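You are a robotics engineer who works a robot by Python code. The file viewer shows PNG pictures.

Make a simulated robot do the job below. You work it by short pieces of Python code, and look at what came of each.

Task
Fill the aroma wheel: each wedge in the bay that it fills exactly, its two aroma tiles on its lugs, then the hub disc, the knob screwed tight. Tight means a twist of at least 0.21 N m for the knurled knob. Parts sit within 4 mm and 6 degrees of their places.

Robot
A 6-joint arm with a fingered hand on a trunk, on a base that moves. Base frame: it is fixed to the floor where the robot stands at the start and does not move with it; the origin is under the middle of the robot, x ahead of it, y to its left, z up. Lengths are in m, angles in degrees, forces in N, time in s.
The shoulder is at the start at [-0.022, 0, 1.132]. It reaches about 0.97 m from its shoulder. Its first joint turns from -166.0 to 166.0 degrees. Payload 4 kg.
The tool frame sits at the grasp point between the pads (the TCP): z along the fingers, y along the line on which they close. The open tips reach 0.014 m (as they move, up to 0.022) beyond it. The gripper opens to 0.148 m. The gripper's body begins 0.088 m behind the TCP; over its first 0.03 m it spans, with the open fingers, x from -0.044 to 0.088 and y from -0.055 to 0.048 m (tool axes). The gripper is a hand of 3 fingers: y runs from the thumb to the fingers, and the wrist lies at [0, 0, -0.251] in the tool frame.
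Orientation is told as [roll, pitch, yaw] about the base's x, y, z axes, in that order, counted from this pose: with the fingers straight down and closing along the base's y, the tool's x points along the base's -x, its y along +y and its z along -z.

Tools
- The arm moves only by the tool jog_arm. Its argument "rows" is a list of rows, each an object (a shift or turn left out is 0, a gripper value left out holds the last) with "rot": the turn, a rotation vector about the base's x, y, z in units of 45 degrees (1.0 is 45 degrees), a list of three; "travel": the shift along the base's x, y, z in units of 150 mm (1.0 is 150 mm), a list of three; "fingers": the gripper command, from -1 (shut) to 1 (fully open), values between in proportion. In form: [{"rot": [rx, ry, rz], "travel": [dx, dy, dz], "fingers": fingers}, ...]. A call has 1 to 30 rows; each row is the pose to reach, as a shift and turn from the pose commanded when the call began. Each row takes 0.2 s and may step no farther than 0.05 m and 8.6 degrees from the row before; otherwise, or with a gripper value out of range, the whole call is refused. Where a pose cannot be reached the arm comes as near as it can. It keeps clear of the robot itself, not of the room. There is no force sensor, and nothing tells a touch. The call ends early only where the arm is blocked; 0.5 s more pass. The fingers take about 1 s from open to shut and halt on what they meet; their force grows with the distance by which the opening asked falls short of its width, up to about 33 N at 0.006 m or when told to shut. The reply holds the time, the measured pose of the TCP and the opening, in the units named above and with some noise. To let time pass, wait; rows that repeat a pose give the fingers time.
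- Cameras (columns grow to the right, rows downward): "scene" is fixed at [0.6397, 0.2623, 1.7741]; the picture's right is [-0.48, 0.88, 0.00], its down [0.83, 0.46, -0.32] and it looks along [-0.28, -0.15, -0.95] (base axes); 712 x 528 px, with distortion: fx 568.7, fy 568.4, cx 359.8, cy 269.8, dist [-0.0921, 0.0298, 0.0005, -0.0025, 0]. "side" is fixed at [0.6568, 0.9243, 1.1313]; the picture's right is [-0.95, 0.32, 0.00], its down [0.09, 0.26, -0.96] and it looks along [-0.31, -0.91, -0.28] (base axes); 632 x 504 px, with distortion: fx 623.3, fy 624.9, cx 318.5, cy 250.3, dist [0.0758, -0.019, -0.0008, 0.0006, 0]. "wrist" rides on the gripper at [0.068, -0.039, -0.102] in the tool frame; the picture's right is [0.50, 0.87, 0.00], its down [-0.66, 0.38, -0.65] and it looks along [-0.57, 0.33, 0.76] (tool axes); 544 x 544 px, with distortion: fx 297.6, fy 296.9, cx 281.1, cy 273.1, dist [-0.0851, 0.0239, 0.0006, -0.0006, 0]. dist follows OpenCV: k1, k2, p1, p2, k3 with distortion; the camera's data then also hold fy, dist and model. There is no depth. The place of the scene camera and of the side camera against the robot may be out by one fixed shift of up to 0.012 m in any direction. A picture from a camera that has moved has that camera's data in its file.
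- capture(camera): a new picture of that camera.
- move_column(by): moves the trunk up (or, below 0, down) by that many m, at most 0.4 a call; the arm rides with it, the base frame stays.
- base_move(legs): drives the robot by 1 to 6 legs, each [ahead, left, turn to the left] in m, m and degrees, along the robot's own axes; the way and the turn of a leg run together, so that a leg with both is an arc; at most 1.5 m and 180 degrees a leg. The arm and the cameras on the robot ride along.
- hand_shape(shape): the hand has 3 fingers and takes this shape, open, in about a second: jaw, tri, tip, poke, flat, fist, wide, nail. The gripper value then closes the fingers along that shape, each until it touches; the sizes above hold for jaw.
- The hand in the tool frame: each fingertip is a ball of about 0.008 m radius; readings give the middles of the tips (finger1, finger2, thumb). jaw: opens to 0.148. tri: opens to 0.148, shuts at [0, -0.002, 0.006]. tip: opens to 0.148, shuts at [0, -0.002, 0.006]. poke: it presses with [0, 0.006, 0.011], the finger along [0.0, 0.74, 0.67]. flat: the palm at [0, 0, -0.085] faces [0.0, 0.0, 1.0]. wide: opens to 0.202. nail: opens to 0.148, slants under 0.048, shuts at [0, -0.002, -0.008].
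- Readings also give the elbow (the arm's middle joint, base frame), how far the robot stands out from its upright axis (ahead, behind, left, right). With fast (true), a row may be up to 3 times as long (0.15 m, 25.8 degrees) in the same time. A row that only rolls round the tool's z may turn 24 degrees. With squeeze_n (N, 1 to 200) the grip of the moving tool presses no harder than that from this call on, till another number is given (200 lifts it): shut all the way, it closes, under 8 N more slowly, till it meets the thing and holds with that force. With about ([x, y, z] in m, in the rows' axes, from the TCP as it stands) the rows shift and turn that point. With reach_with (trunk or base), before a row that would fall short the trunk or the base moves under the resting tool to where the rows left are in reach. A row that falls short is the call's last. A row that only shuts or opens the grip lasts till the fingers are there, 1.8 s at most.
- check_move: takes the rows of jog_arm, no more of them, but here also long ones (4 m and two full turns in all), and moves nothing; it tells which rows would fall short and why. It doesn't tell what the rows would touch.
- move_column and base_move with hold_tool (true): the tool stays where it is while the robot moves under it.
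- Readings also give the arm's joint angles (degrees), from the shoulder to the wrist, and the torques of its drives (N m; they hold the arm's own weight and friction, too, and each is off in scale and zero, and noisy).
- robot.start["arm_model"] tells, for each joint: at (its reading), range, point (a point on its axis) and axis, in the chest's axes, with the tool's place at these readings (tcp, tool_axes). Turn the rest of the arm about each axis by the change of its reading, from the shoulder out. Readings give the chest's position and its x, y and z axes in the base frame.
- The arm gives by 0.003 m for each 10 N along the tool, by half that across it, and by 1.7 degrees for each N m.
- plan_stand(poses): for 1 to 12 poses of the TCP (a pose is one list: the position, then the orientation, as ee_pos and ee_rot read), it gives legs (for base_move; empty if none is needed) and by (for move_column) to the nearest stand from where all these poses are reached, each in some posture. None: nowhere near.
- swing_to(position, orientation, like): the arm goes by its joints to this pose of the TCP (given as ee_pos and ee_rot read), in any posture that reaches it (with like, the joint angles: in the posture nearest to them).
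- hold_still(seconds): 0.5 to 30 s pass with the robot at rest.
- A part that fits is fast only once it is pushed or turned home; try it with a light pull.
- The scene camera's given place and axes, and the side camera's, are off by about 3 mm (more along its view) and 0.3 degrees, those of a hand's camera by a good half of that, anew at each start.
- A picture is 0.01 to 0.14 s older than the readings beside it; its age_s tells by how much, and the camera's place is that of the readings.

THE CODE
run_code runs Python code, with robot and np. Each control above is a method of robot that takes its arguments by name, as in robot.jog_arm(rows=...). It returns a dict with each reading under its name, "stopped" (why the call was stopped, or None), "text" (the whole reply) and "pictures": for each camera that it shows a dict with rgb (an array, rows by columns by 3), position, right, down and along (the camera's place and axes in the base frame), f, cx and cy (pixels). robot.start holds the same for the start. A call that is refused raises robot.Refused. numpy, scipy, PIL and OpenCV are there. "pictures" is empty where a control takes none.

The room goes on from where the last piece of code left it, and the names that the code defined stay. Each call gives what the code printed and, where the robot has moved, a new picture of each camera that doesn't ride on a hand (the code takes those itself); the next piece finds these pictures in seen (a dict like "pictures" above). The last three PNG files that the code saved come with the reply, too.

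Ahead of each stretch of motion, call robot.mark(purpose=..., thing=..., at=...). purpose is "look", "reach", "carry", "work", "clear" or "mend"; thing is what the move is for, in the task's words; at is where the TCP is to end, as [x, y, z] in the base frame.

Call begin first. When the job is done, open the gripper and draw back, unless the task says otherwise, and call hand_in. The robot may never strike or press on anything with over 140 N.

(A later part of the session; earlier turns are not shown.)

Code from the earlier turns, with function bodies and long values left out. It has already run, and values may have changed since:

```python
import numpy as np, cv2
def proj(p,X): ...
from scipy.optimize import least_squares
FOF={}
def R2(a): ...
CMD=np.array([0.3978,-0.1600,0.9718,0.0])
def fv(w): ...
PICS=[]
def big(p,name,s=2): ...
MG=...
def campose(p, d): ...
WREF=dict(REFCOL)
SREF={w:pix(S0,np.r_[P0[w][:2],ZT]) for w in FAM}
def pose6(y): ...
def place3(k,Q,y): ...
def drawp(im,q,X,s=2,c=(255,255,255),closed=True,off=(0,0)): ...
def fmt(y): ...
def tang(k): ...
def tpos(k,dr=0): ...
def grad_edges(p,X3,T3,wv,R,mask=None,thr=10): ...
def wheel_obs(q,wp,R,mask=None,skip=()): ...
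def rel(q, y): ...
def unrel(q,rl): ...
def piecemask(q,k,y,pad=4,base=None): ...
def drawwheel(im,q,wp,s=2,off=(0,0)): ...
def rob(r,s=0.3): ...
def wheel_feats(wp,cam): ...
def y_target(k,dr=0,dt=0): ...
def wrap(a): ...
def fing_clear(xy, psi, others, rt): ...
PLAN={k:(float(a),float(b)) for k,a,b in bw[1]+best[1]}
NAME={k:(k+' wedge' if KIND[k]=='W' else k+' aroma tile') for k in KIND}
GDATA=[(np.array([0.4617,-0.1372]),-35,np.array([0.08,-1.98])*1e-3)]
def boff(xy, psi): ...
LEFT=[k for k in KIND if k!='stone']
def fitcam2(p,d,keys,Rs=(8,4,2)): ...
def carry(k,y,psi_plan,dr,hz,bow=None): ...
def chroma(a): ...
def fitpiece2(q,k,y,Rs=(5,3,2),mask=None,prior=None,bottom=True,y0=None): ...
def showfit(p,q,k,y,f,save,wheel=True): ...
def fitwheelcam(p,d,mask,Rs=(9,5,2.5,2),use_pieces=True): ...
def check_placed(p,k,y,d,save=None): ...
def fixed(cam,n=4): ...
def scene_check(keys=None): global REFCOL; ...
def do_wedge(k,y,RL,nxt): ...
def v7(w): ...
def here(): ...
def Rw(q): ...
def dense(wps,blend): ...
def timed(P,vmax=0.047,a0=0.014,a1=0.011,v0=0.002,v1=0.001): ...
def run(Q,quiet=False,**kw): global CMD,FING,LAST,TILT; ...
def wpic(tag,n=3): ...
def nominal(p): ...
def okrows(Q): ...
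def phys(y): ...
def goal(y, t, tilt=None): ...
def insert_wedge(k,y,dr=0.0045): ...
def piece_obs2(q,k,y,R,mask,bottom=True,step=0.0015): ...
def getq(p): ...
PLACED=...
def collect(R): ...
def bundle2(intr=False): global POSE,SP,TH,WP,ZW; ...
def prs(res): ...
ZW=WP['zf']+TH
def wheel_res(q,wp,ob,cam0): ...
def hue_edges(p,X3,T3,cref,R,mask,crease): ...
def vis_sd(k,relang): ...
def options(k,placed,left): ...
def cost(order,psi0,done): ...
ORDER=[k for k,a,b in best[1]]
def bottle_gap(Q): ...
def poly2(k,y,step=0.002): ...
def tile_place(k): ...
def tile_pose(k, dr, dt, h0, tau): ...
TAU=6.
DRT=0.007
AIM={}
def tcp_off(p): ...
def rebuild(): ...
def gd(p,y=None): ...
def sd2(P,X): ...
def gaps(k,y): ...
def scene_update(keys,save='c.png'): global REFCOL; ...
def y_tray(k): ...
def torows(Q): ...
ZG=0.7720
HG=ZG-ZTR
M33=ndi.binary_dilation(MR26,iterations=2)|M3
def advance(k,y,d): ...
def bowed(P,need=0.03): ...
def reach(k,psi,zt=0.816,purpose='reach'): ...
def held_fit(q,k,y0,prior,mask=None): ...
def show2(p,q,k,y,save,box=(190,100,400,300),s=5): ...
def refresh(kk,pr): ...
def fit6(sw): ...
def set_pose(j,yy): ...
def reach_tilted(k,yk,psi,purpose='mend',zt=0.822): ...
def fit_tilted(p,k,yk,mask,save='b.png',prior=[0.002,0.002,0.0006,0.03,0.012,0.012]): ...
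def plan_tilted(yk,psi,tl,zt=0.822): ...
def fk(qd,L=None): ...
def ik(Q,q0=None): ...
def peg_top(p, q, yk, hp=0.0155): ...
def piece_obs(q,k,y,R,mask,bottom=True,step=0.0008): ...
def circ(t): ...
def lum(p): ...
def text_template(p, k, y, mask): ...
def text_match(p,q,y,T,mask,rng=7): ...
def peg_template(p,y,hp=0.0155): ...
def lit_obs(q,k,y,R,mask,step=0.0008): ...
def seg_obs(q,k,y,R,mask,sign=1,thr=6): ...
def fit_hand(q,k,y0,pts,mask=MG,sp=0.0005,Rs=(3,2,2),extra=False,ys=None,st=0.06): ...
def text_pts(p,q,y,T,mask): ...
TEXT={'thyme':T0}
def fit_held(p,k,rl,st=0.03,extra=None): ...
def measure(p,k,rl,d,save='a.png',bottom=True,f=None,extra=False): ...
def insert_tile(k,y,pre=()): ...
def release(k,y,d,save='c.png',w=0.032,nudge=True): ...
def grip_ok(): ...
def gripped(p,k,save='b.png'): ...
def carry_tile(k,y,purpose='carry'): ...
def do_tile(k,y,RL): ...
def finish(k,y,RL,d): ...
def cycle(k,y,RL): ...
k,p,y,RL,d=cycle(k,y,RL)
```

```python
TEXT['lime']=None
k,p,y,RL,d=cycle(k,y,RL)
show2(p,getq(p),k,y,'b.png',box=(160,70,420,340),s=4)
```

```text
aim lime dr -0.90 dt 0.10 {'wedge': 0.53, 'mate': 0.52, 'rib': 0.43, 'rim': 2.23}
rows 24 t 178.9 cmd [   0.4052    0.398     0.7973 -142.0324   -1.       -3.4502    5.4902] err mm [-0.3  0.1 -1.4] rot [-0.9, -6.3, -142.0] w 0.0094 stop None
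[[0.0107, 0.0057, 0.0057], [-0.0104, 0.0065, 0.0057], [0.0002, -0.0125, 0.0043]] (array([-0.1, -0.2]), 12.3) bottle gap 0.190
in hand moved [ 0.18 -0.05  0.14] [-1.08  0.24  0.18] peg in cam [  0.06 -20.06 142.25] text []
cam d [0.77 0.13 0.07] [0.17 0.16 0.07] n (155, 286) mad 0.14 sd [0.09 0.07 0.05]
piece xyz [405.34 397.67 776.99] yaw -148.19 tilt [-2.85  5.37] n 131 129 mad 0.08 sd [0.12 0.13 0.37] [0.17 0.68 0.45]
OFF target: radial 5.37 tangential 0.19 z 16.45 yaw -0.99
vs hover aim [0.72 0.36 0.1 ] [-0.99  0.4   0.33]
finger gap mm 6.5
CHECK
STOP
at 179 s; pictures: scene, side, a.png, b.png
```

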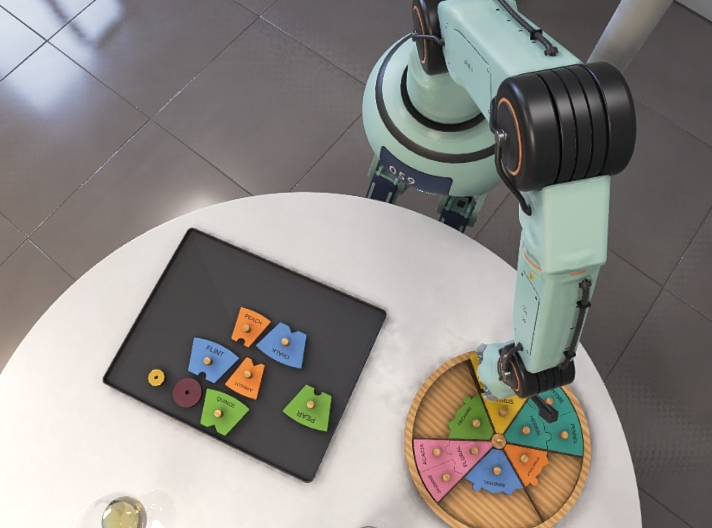

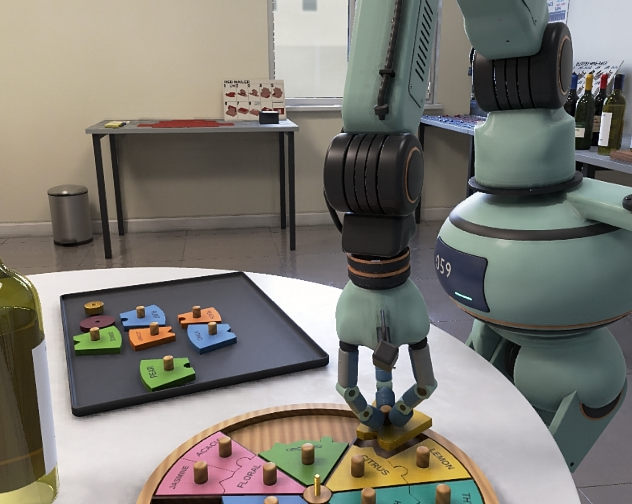

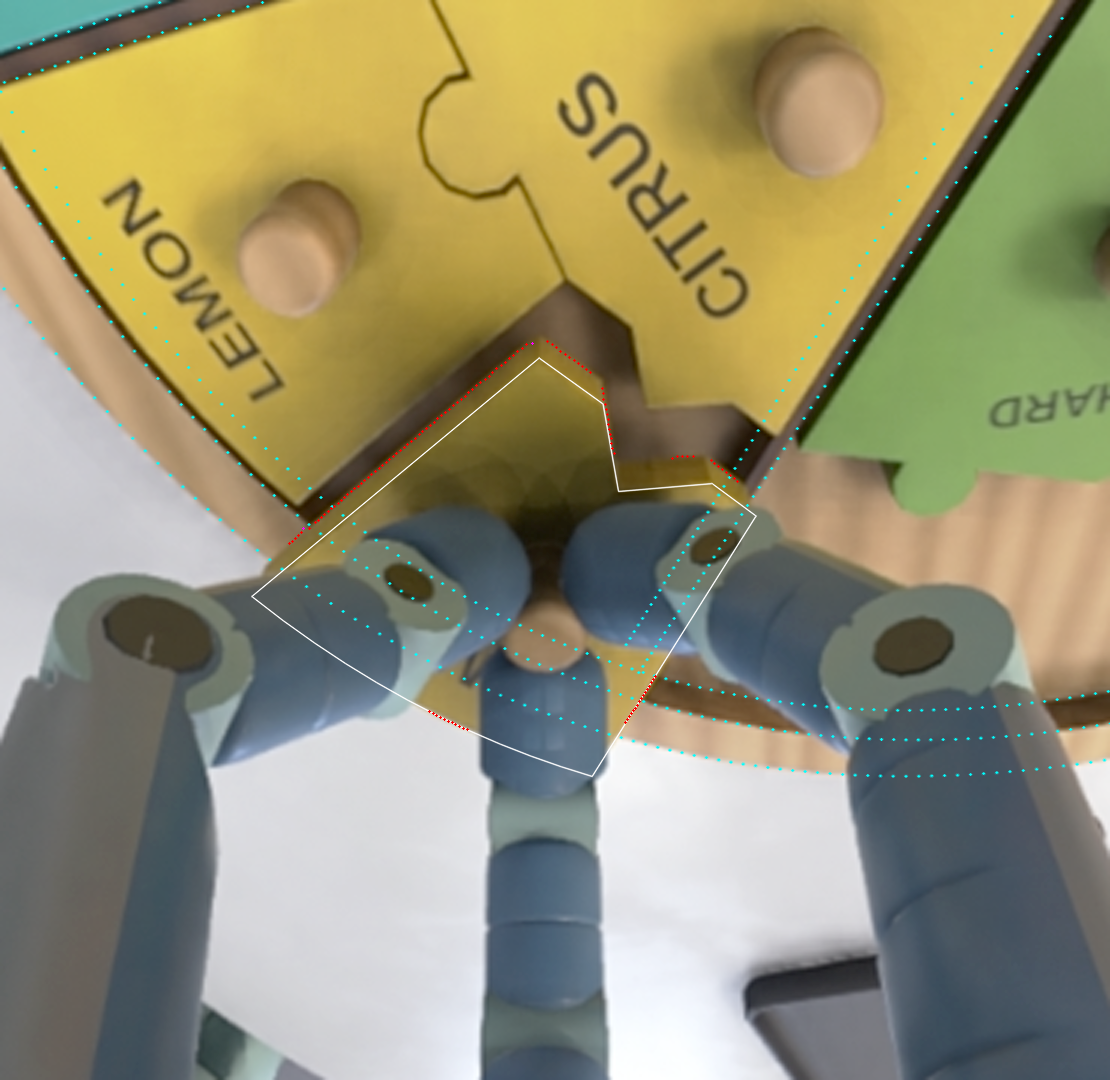

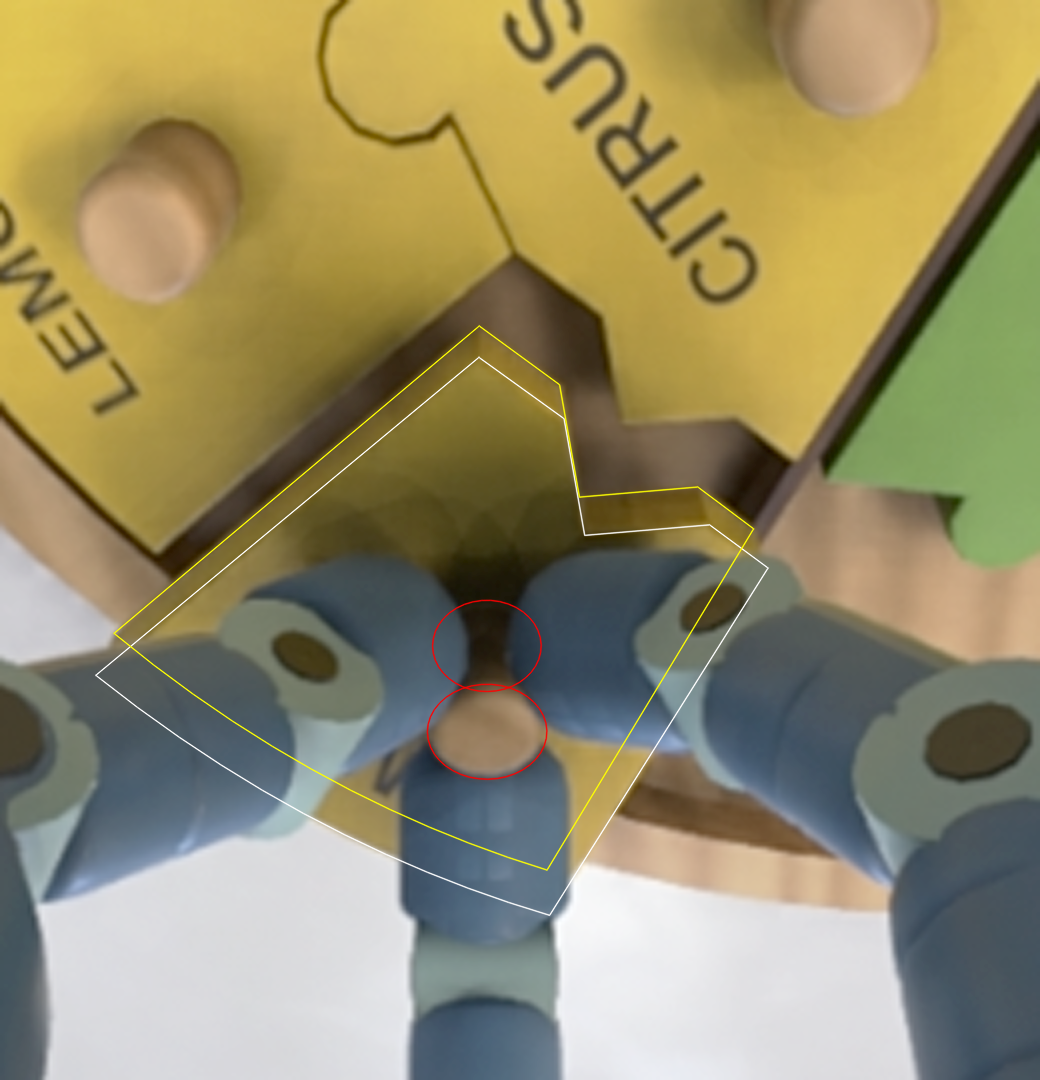

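```python
def insert_and_go(k,y,RL,d):
    p=insert_tile(k,y); y,RL,d,q=measure(p,k,RL,d,bottom=False,save='b.png'); e=y-y_target(k)
    if not (e[2]<0.0022 and np.abs(y[4:]).max()<0.035 and np.linalg.norm(e[:2])<0.003): print('STOP'); return k,p,y,RL,d
    return finish(k,y,RL,d)
k,p,y,RL,d=insert_and_go(k,y,RL,d)
```

```text
rows 8 t 180.9 cmd [   0.4085    0.4005    0.7806 -141.0639   -1.       -0.6014    0.106 ] err mm [-0.1 -1.   1.2] rot [0.4, -0.6, -141.1] w 0.0094 stop None
[[0.0096, 0.0049, 0.0055], [-0.0104, 0.0065, 0.0057], [0.0002, -0.0125, 0.0043]]
in hand moved [ 0.18 -0.22 -0.14] [0.5  0.56 0.14] peg in cam [  0.31 -20.05 142.45] text []
cam d [-0.26  0.63  0.37] [-0.19  0.06  0.06] n (183, 262) mad 0.16 sd [0.08 0.06 0.04]
piece xyz [409.96 400.77 760.72] yaw -146.72 tilt [0.22 0.05] n 116 107 mad 0.06 sd [0.08 0.17 0.32] [0.11 0.38 0.23]
OFF target: radial -0.19 tangential 0.09 z 0.18 yaw 0.47
rows 1 t 182.0 cmd [   0.4085    0.4005    0.7806 -141.0639   -0.5676   -0.6014    0.106 ] err mm [-0.3 -1.2  1.6] rot [0.4, -0.6, -141.1] w 0.0316 stop None
[[0.0207, 0.0121, 0.0062], [-0.0213, 0.0122, 0.0056], [-0.0002, -0.0241, 0.0066]]
PLACED lime radial 0.40 tangential -0.10 yaw 0.09 mad 0.17 79 96 | free z -1.10 tilt [-0.51  0.18] cam d [-0.66  0.54  0.78]
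refresh citrus [-1.01 -0.05] -360.01 was [-0.97  0.09] -360.0 162 164 True
rows 16 t 185.5 cmd [   0.6271   -0.0578    0.782  -150.       -0.5676    0.        0.    ] err mm [-1.4 -0.9 -0.5] rot [-0.3, -0.1, -150.0] w 0.0317 stop None
[[0.0207, 0.0121, 0.0062], [-0.0213, 0.0122, 0.0056], [-0.0002, -0.0241, 0.0066]]
pre: off [-0.29  1.04 -0.67] pred [0.81 1.03 0.  ] n 352 mad 0.16 piece moved [0.05 0.12 0.09] 145 145
rows 3 t 187.6 cmd [   0.628    -0.0577    0.7725 -150.       -1.        0.        0.    ] err mm [-0.6  0.2 -1. ] rot [-0.2, -0.1, -150.0] w 0.0083 stop None
[[0.0083, 0.0064, 0.0064], [-0.0096, 0.0067, 0.0057], [0.0004, -0.0139, 0.0069]]
tray cam d [ 1.9   1.12 -0.93] [-0.31  1.09  0.26] n 287 mad 0.26
text 144 [-6.46  2.97 -3.14] 1.0
text 'NoneType' object is not subscriptable
Traceback (most recent call last):
  File "code95", line 6, in <module>
    k,p,y,RL,d=insert_and_go(k,y,RL,d)
               ~~~~~~~~~~~~~^^^^^^^^^^
  File "code95", line 5, in insert_and_go
    return finish(k,y,RL,d)
  File "code93", line 27, in finish
    nk=ORDER[ORDER.index(k)+1]; p=reach(nk,PLAN[nk][0]); yy,rl=gripped(p,nk); scene_update([j for j in PLACED if FOF[j]==FOF[k]])
                                                               ~~~~~~~^^^^^^
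  File "code92", line 26, in gripped
    y=f['y']; rl=rel(q,y)
      ~^^^^^
TypeError: 'NoneType' object is not subscriptable
at 188 s; pictures: scene, side, b.png, a.png
```

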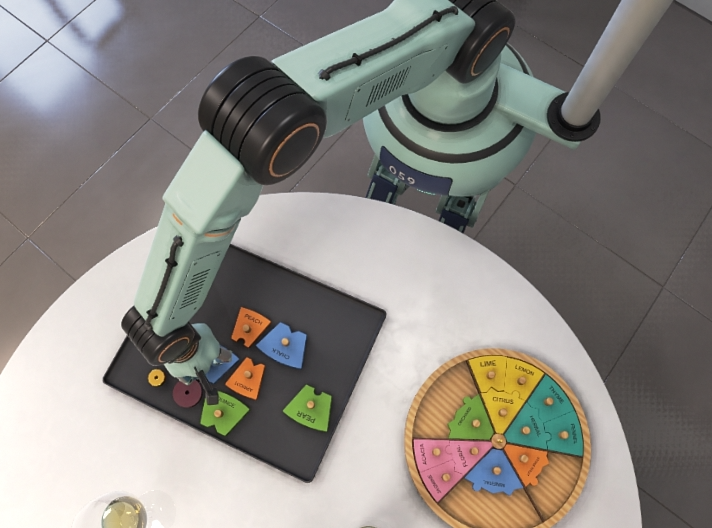

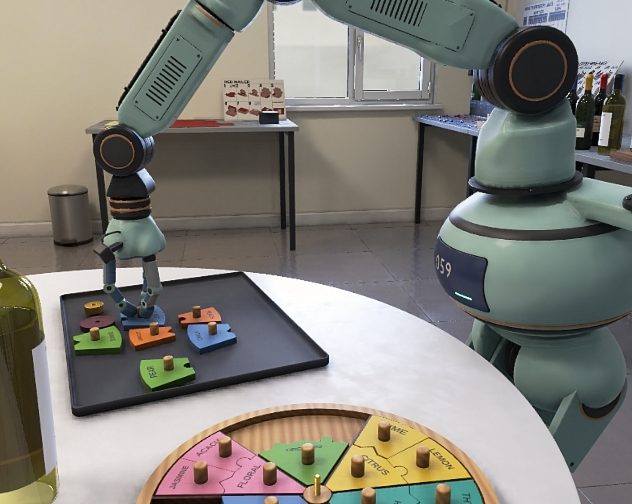

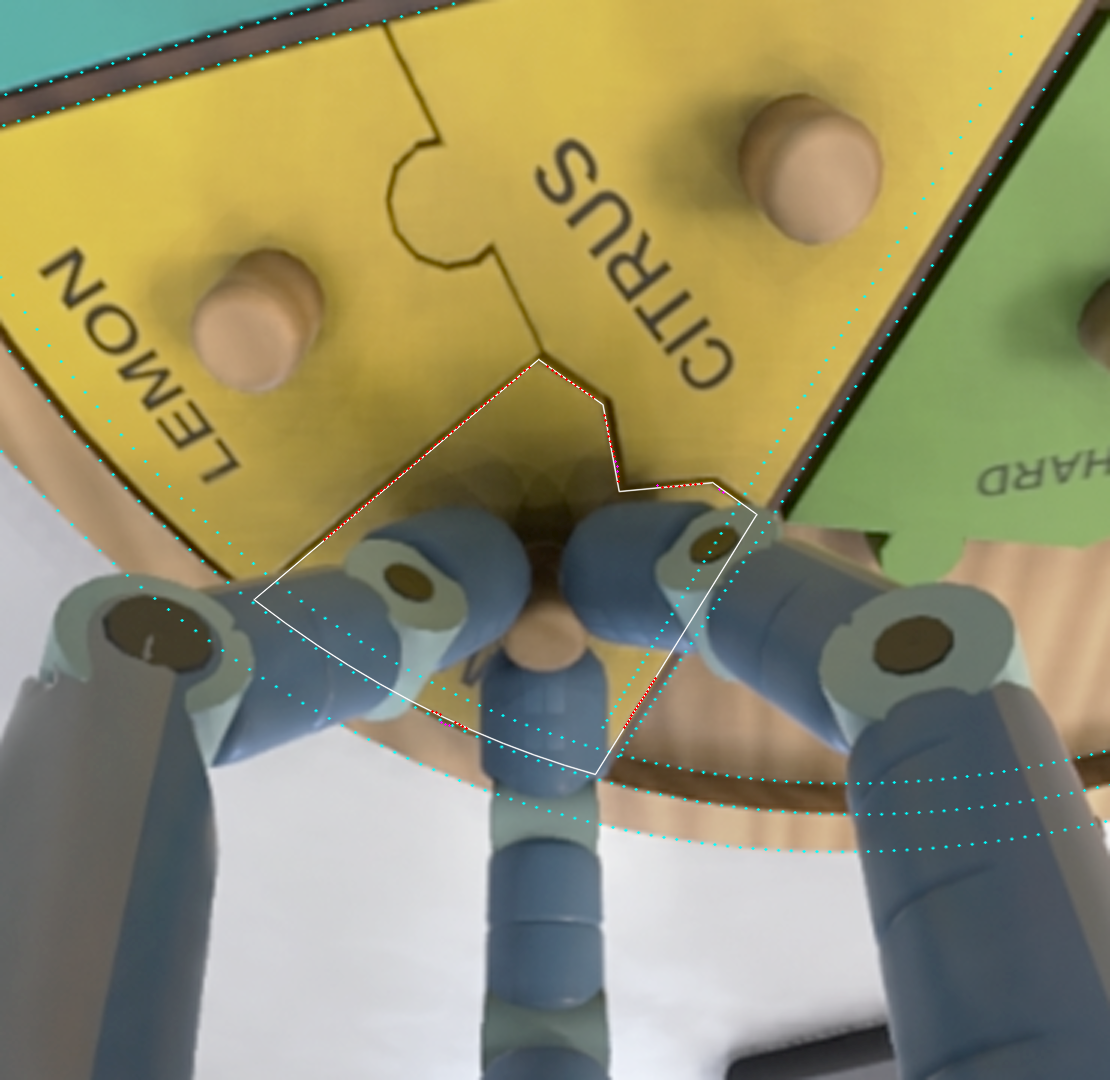

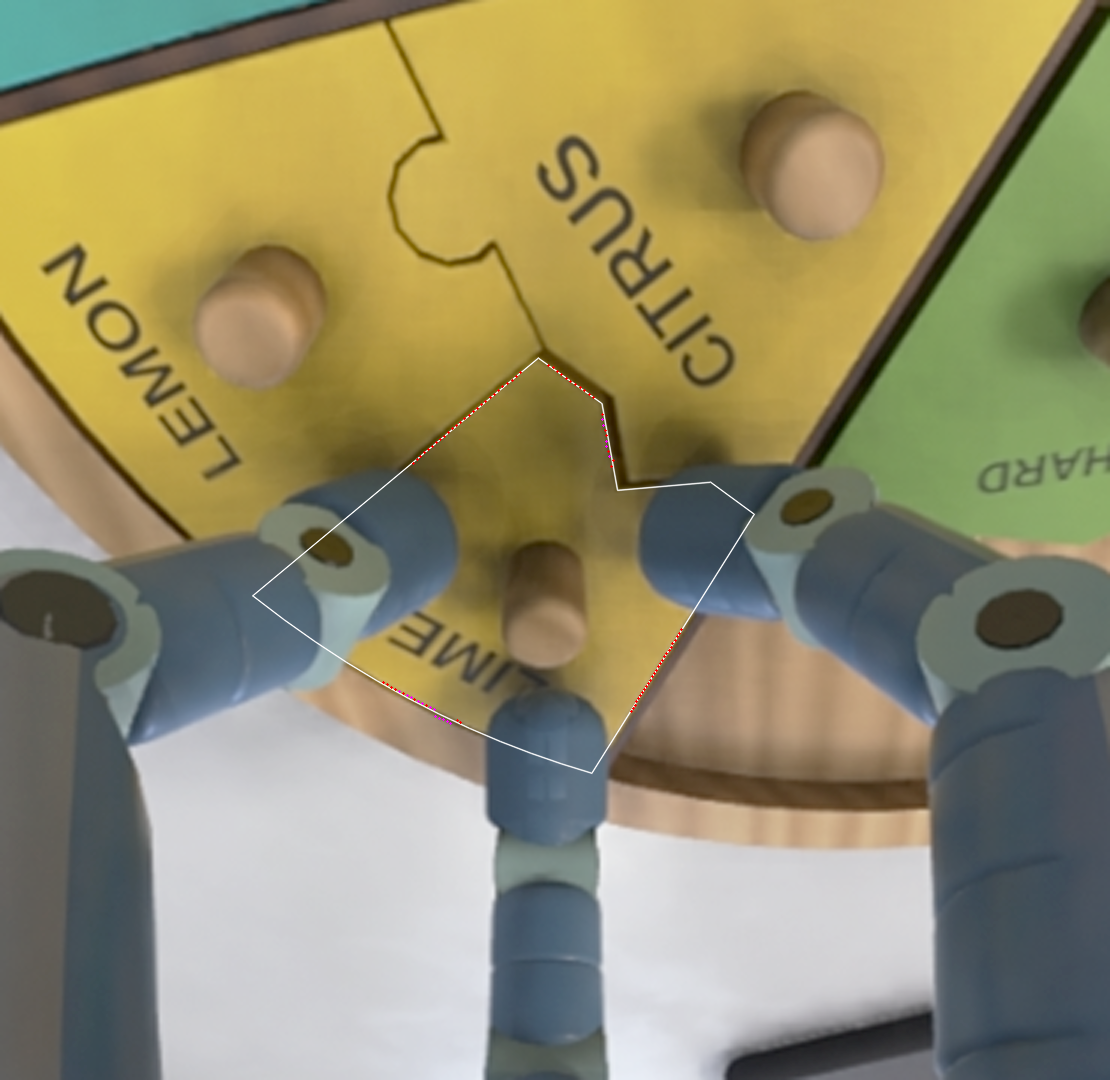

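```python
def gripped(p,k,save='b.png'):
    pf=[a for a in PICS if a['tag']=='pre '+k][-1]; T=text_template(pf,k,y_tray(k),M33)
    qn=nominal(p); others=[j for j in LEFT if j!=k]; d=np.zeros(6)
    try:
        qn['mask']=MG|piecemask(qn,k,y_tray(k),pad=5)
        d,n,m=fitcam2(qn,np.zeros(6),others); print('tray cam d',np.round(d[:3]*1000,2),np.round(np.degrees(d[3:]),2),'n',n,'mad %.2f'%m)
    except Exception as e: print('no tray fit',e); n=0; m=1
    good=n>140 and m<0.2
    if not good: d=np.zeros(6)
    q=campose(qn,d); p['d']=d; p['q']={a:q[a] for a in ('position','right','down','along')}
    y0=y_tray(k); ys=y0.copy(); ys[:2]=unrel(q,(np.eye(3),np.array([-0.0002,-0.0197,0.1418])))[:2]
    pr=[1,1,0.0003 if good else 0.0007,1,0.004,0.004]
    fs=held_fit(q,k,ys,pr); f=fs[0]
    if T is not None:
        uv=np.round(proj(q,T[0]@pose6(f['y']).T+f['y'][:3])).astype(int)
        if (~MG[uv[:,1],uv[:,0]]).sum()<250: T=None
    TEXT[k]=T
    if T is not None:
        Lc,uc,x,sc=text_match(p,q,f['y'],T,MG); print('text',len(T[0]),np.round(x,2),round(sc,2))
        if sc>0.85 and np.abs(x[:2]).max()>0.8:
            ys=f['y'].copy(); ys[:2]=least_squares(lambda a:proj(q,(pose6(ys)@Lc+np.r_[a,ys[2]])[None])[0]-uc,ys[:2],x_scale=1e-3).x
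            f=fitpiece2(q,k,ys,Rs=(2,1.5),mask=MG,prior=pr) or f; print('refit by text',np.round(text_match(p,q,f['y'],T,MG)[2],2))
    else: print('no text')
    y=f['y']; rl=rel(q,y)
    print('grip',k,fmt(y),'moved',np.round((y-y0)[:3]*1000,2),'turned %.2f'%wrap(np.degrees(y[3]-y0[3])),f['inl'],f['n'],'mad %.2f'%f['mad'],'peg in cam',np.round(rl[1]*1000,2),'even grip:',grip_ok(),circ(LAST['fingertips']))
    p['y']=y; p['k']=k
    if not good: p['tag']='grip '+k; p['noq']=True
    show2(p,q,k,y,save,box=(140,70,440,340),s=4)
    p2=dict(p); p2.pop('b'); return unrel(nominal(p2),rl),rl
def rebuild():
    GDATA.clear()
    for pp in PICS:
        if 'q' in pp and not pp.get('noq') and not pp['tag'].startswith(('in ','mid ')): GDATA.append((pp['cmd'][:2],pp['cmd'][3],tcp_off(pp)[:2]))
k='flint'; p=PICS[-1]; y,RL=gripped(p,k); o=scene_update(['citrus','lemon','lime']); big(p,'a.png')
```

```text
tray cam d [ 1.9   1.12 -0.93] [-0.31  1.09  0.26] n 287 mad 0.26
no text
grip flint xyz [628.79 -56.85 751.94] yaw 182.80 tilt [-0.09 -0.33] moved [ 0.83 -0.21  0.28] turned -1.63 158 160 mad 0.08 peg in cam [ -0.75 -20.76 141.82] even grip: True (array([-0.8, -1.8]), 12.2)
scene citrus radial -1.53 tangential 0.38 yaw -0.03 120 120
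scene lemon radial -1.40 tangential -0.01 yaw 0.05 160 160
scene lime radial -0.41 tangential 0.39 yaw 0.99 97 97
at 188 s; pictures: b.png, c.png, a.png
```

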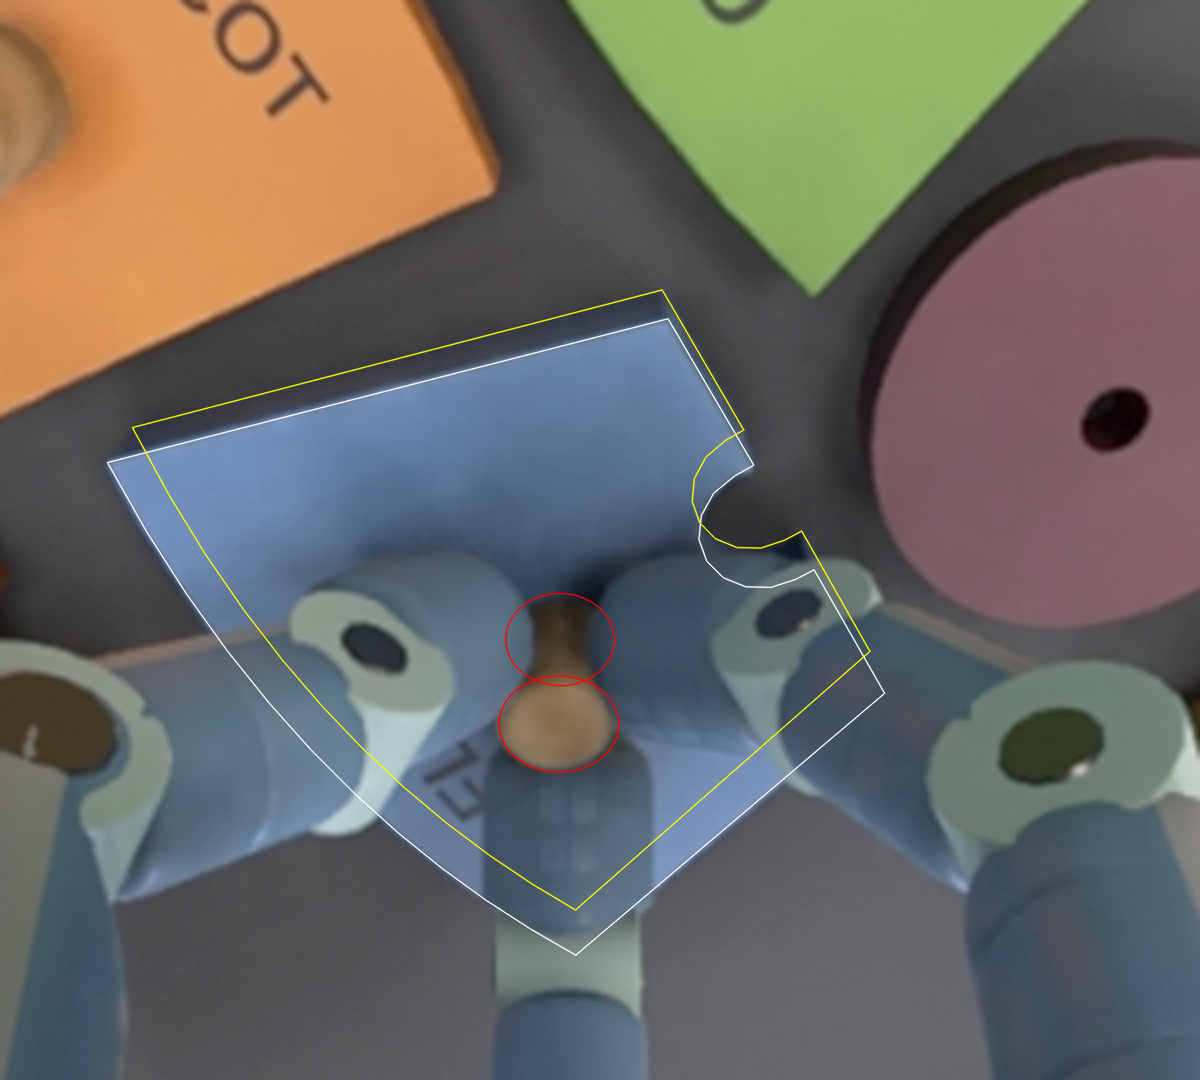

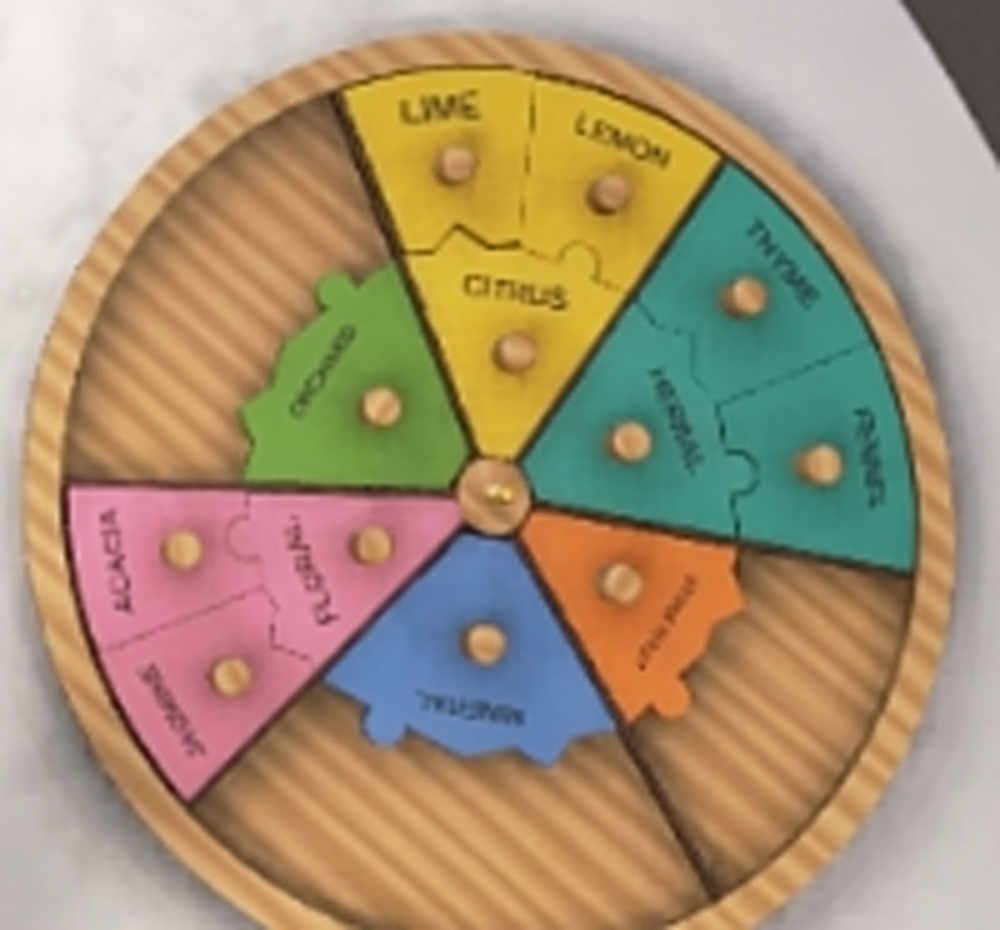

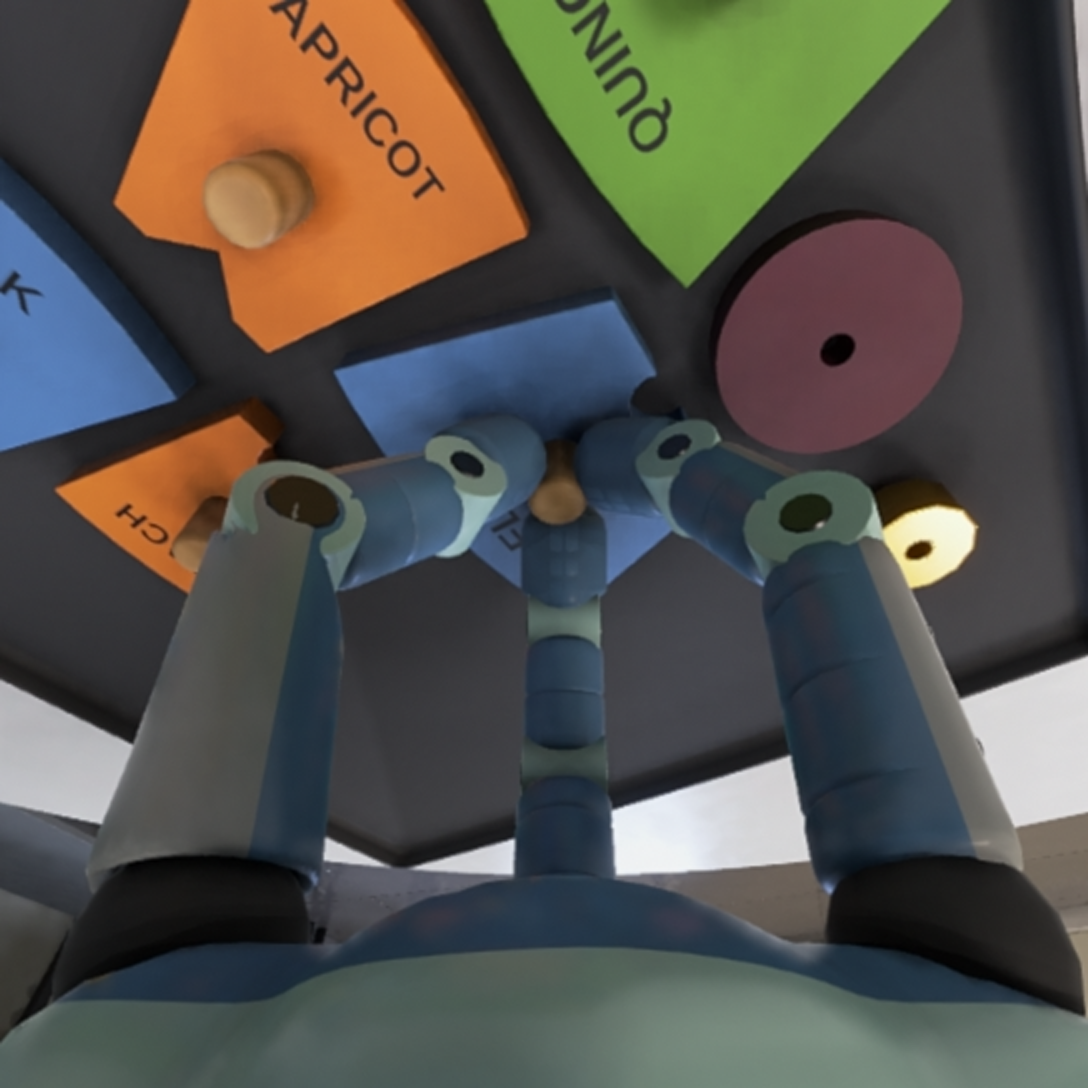

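```python
k,p,y,RL,d=cycle(k,y,RL)
show2(p,getq(p),k,y,'b.png',box=(140,70,440,340),s=4)
S=fixed('scene'); REFCOL=SREF
for j in LEFT:
    f=fitpiece2(S,j,y_tray(j),Rs=(2,1.5),prior=[0.003,0.003,0.00005,0.05,0.0005,0.0005],bottom=False)
    if f: print(j,np.round((f['y']-y_tray(j))[:2]*1000,2),np.round(np.degrees((f['y']-y_tray(j))[3]),2),f['inl'],f['n'])
REFCOL=WREF
```

```text
aim flint dr -0.36 dt -0.30 {'wedge': 0.4, 'mate': 1.06, 'rib': 0.54, 'rim': 1.06}
rows 27 t 193.5 cmd [ 0.6196  0.4627  0.7975 27.0074 -1.     -0.1228 -6.3218] err mm [ 1.3  0.3 -0.8] rot [-2.7, -5.8, 26.9] w 0.0086 stop None
[[0.0101, 0.0057, 0.0062], [-0.0096, 0.0067, 0.0057], [0.0004, -0.0139, 0.0069]] (array([-0.1, -1.4]), 12.5) bottle gap 0.040
in hand moved [-0.17 -0.15  0.27] [ 0.34 -0.23  1.22] peg in cam [ -0.72 -20.73 141.47] text []
cam d [-0.53 -0.33 -0.29] [ 0.41 -0.19 -0.17] n (179, 313) mad 0.13 sd [0.11 0.05 0.04]
piece xyz [624.67 461.71 777.72] yaw -0.03 tilt [ 0.14 -4.97] n 172 170 mad 0.07 sd [0.09 0.07 0.16] [0.12 0.19 0.36]
OFF target: radial 6.02 tangential -0.11 z 17.18 yaw 0.16
vs hover aim [-0.14  0.19  0.62] [0.16 0.16 1.03]
finger gap mm 14.1
CHECK
STOP
peach [1.87 1.23] -1.94 165 165
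apricot [-0.43  0.18] -0.08 176 176
pear [-0.07 -0.11] -0.01 320 320
quince [-0.35 -0.48] -0.14 224 224
chalk [-0.02 -0.03] -0.0 180 180
at 193 s; pictures: scene, side, a.png, b.png
```

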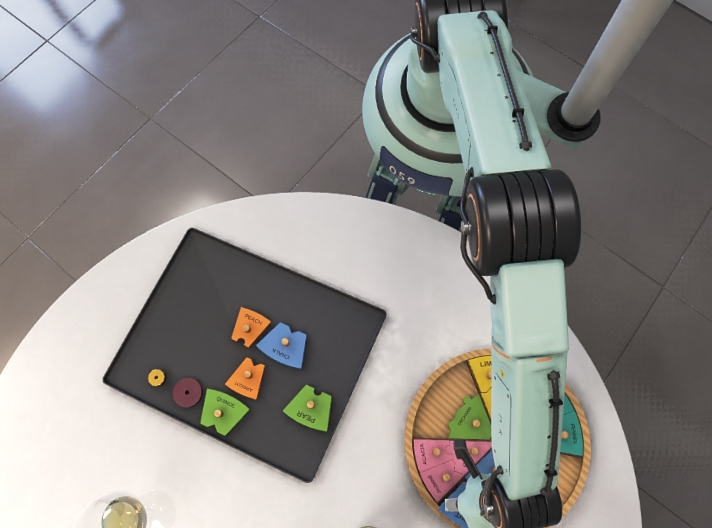

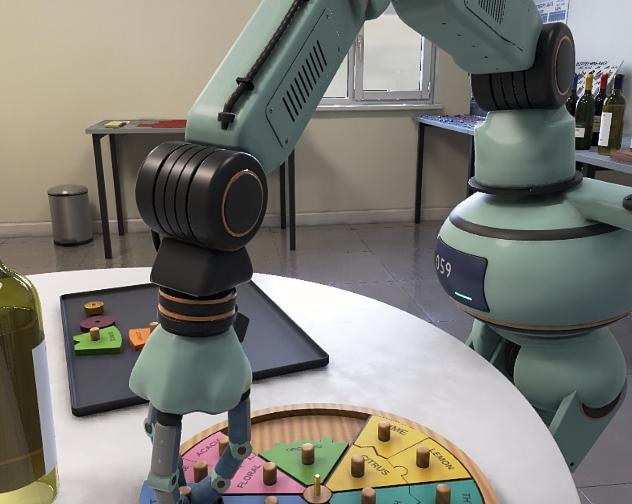

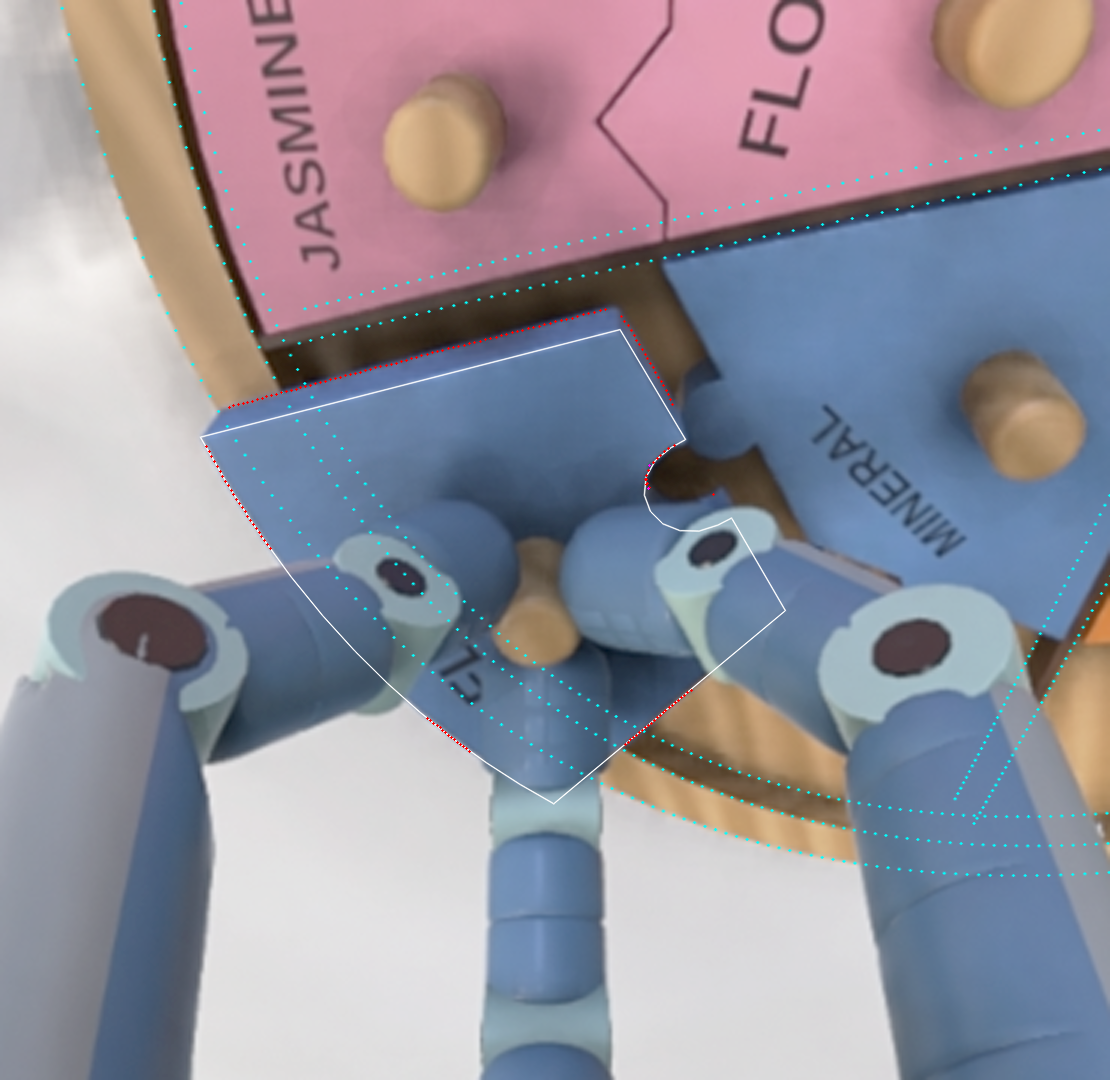

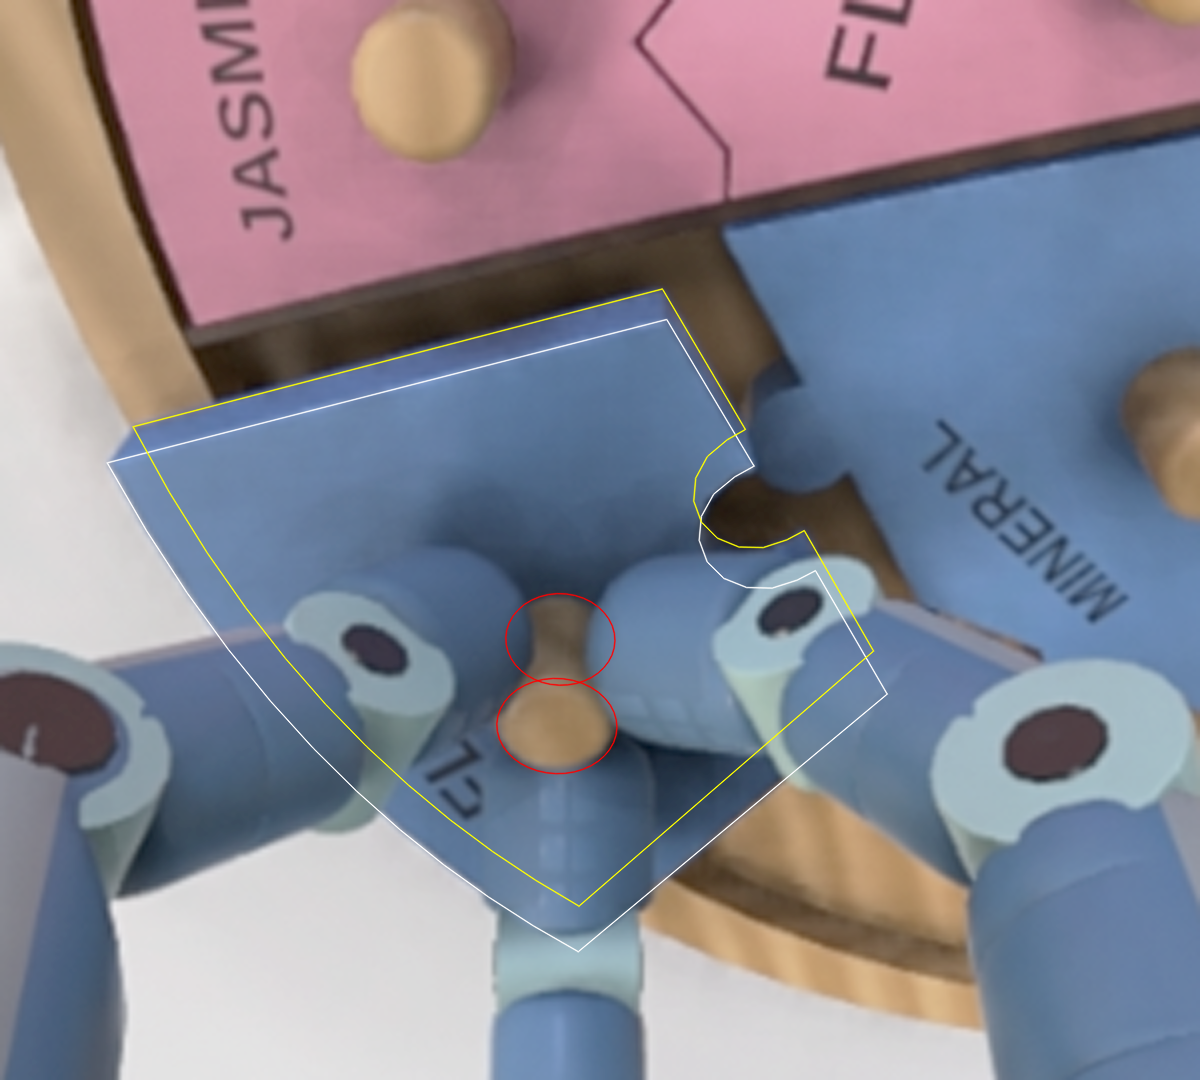

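```python
def tray_update(keys,thr=0.0009):
    global REFCOL
    S=fixed('scene'); REFCOL=SREF
    for j in keys:
        f=fitpiece2(S,j,y_tray(j),Rs=(2.5,1.5),prior=[0.003,0.003,0.00005,0.05,0.0005,0.0005],bottom=False)
        if f is None: continue
        e=f['y']-y_tray(j)
        if f['inl']>120 and (np.linalg.norm(e[:2])>thr or abs(e[3])>0.01): set_pose(j,f['y']); print('tray update',j,np.round(e[:2]*1000,2),np.round(np.degrees(e[3]),2))
    REFCOL=WREF
tray_update(LEFT)
k,p,y,RL,d=insert_and_go(k,y,RL,d)
```

```text
tray update peach [1.87 1.24] -1.94
rows 8 t 195.6 cmd [ 0.615   0.4626  0.7802 26.8561 -1.     -0.2704 -1.3519] err mm [-0.7 -0.3 -0.2] rot [-0.7, -1.2, 26.9] w 0.0083 stop None
[[0.0101, 0.0044, 0.0062], [-0.0083, 0.0053, 0.0063], [0.0004, -0.0139, 0.0069]]
in hand moved [ 0.3  -0.25  0.08] [0.08 0.47 0.25] peg in cam [ -1.11 -20.72 141.39] text []
cam d [-1.06 -0.26 -0.02] [ 0.32 -0.23 -0.07] n (196, 277) mad 0.10 sd [0.08 0.04 0.03]
piece xyz [618.09 461.43 760.49] yaw 0.01 tilt [0.4 0.2] n 168 167 mad 0.06 sd [0.05 0.06 0.13] [0.07 0.11 0.19]
OFF target: radial -0.56 tangential -0.42 z -0.05 yaw 0.21
rows 1 t 196.7 cmd [ 0.615   0.4626  0.7802 26.8561 -0.5676 -0.2704 -1.3519] err mm [ 0.3  0.6 -1.1] rot [-0.7, -1.2, 27.0] w 0.0313 stop None
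[[0.0205, 0.0112, 0.0065], [-0.021, 0.0112, 0.0058], [0.0003, -0.0239, 0.0058]]
PLACED flint radial -0.63 tangential -0.45 yaw 0.07 mad 0.11 173 173 | free z 0.00 tilt [0.36 0.24] cam d [-1.21 -0.41 -0.72]
refresh mineral [-0.83 -0.09] -360.2 was [ 0.03 -0.64] -359.97 174 174 True
rows 14 t 200.0 cmd [ 0.5289  0.05    0.782  20.     -0.5676  0.      0.    ] err mm [-0.2  0.6 -0.4] rot [0.0, 0.0, 20.1] w 0.0315 stop None
[[0.0205, 0.0112, 0.0065], [-0.021, 0.0112, 0.0058], [0.0003, -0.0239, 0.0058]]
pre: off [ 0.94 -0.92 -0.18] pred [ 1.43 -1.81  0.  ] n 369 mad 0.17 piece moved [-0.06 -0.07  0.12] 236 236
rows 3 t 201.9 cmd [ 0.5292  0.0493  0.7721 20.     -1.      0.      0.    ] err mm [-0.8 -0.4 -0.2] rot [-0.1, 0.0, 20.1] w 0.0063 stop None
[[0.0119, 0.0068, 0.006], [-0.0101, 0.006, 0.0064], [0.0001, -0.0096, 0.0064]]
tray cam d [-0.36  0.24  0.24] [ 0.04 -0.1   0.17] n 340 mad 0.10
no text
grip chalk xyz [528.1   51.24 752.05] yaw 2.13 tilt [ 0.13 -0.38] moved [-2.21  3.11  0.4 ] turned -0.59 244 246 mad 0.09 peg in cam [  2.97 -19.98 142.34] even grip: True (array([1.1, 2.2]), 11.8)
scene mineral radial -0.98 tangential -0.29 yaw 0.01 152 158
scene flint radial -1.41 tangential -0.69 yaw 0.04 134 135
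at 202 s; pictures: scene, side, a.png, b.png, c.png
```

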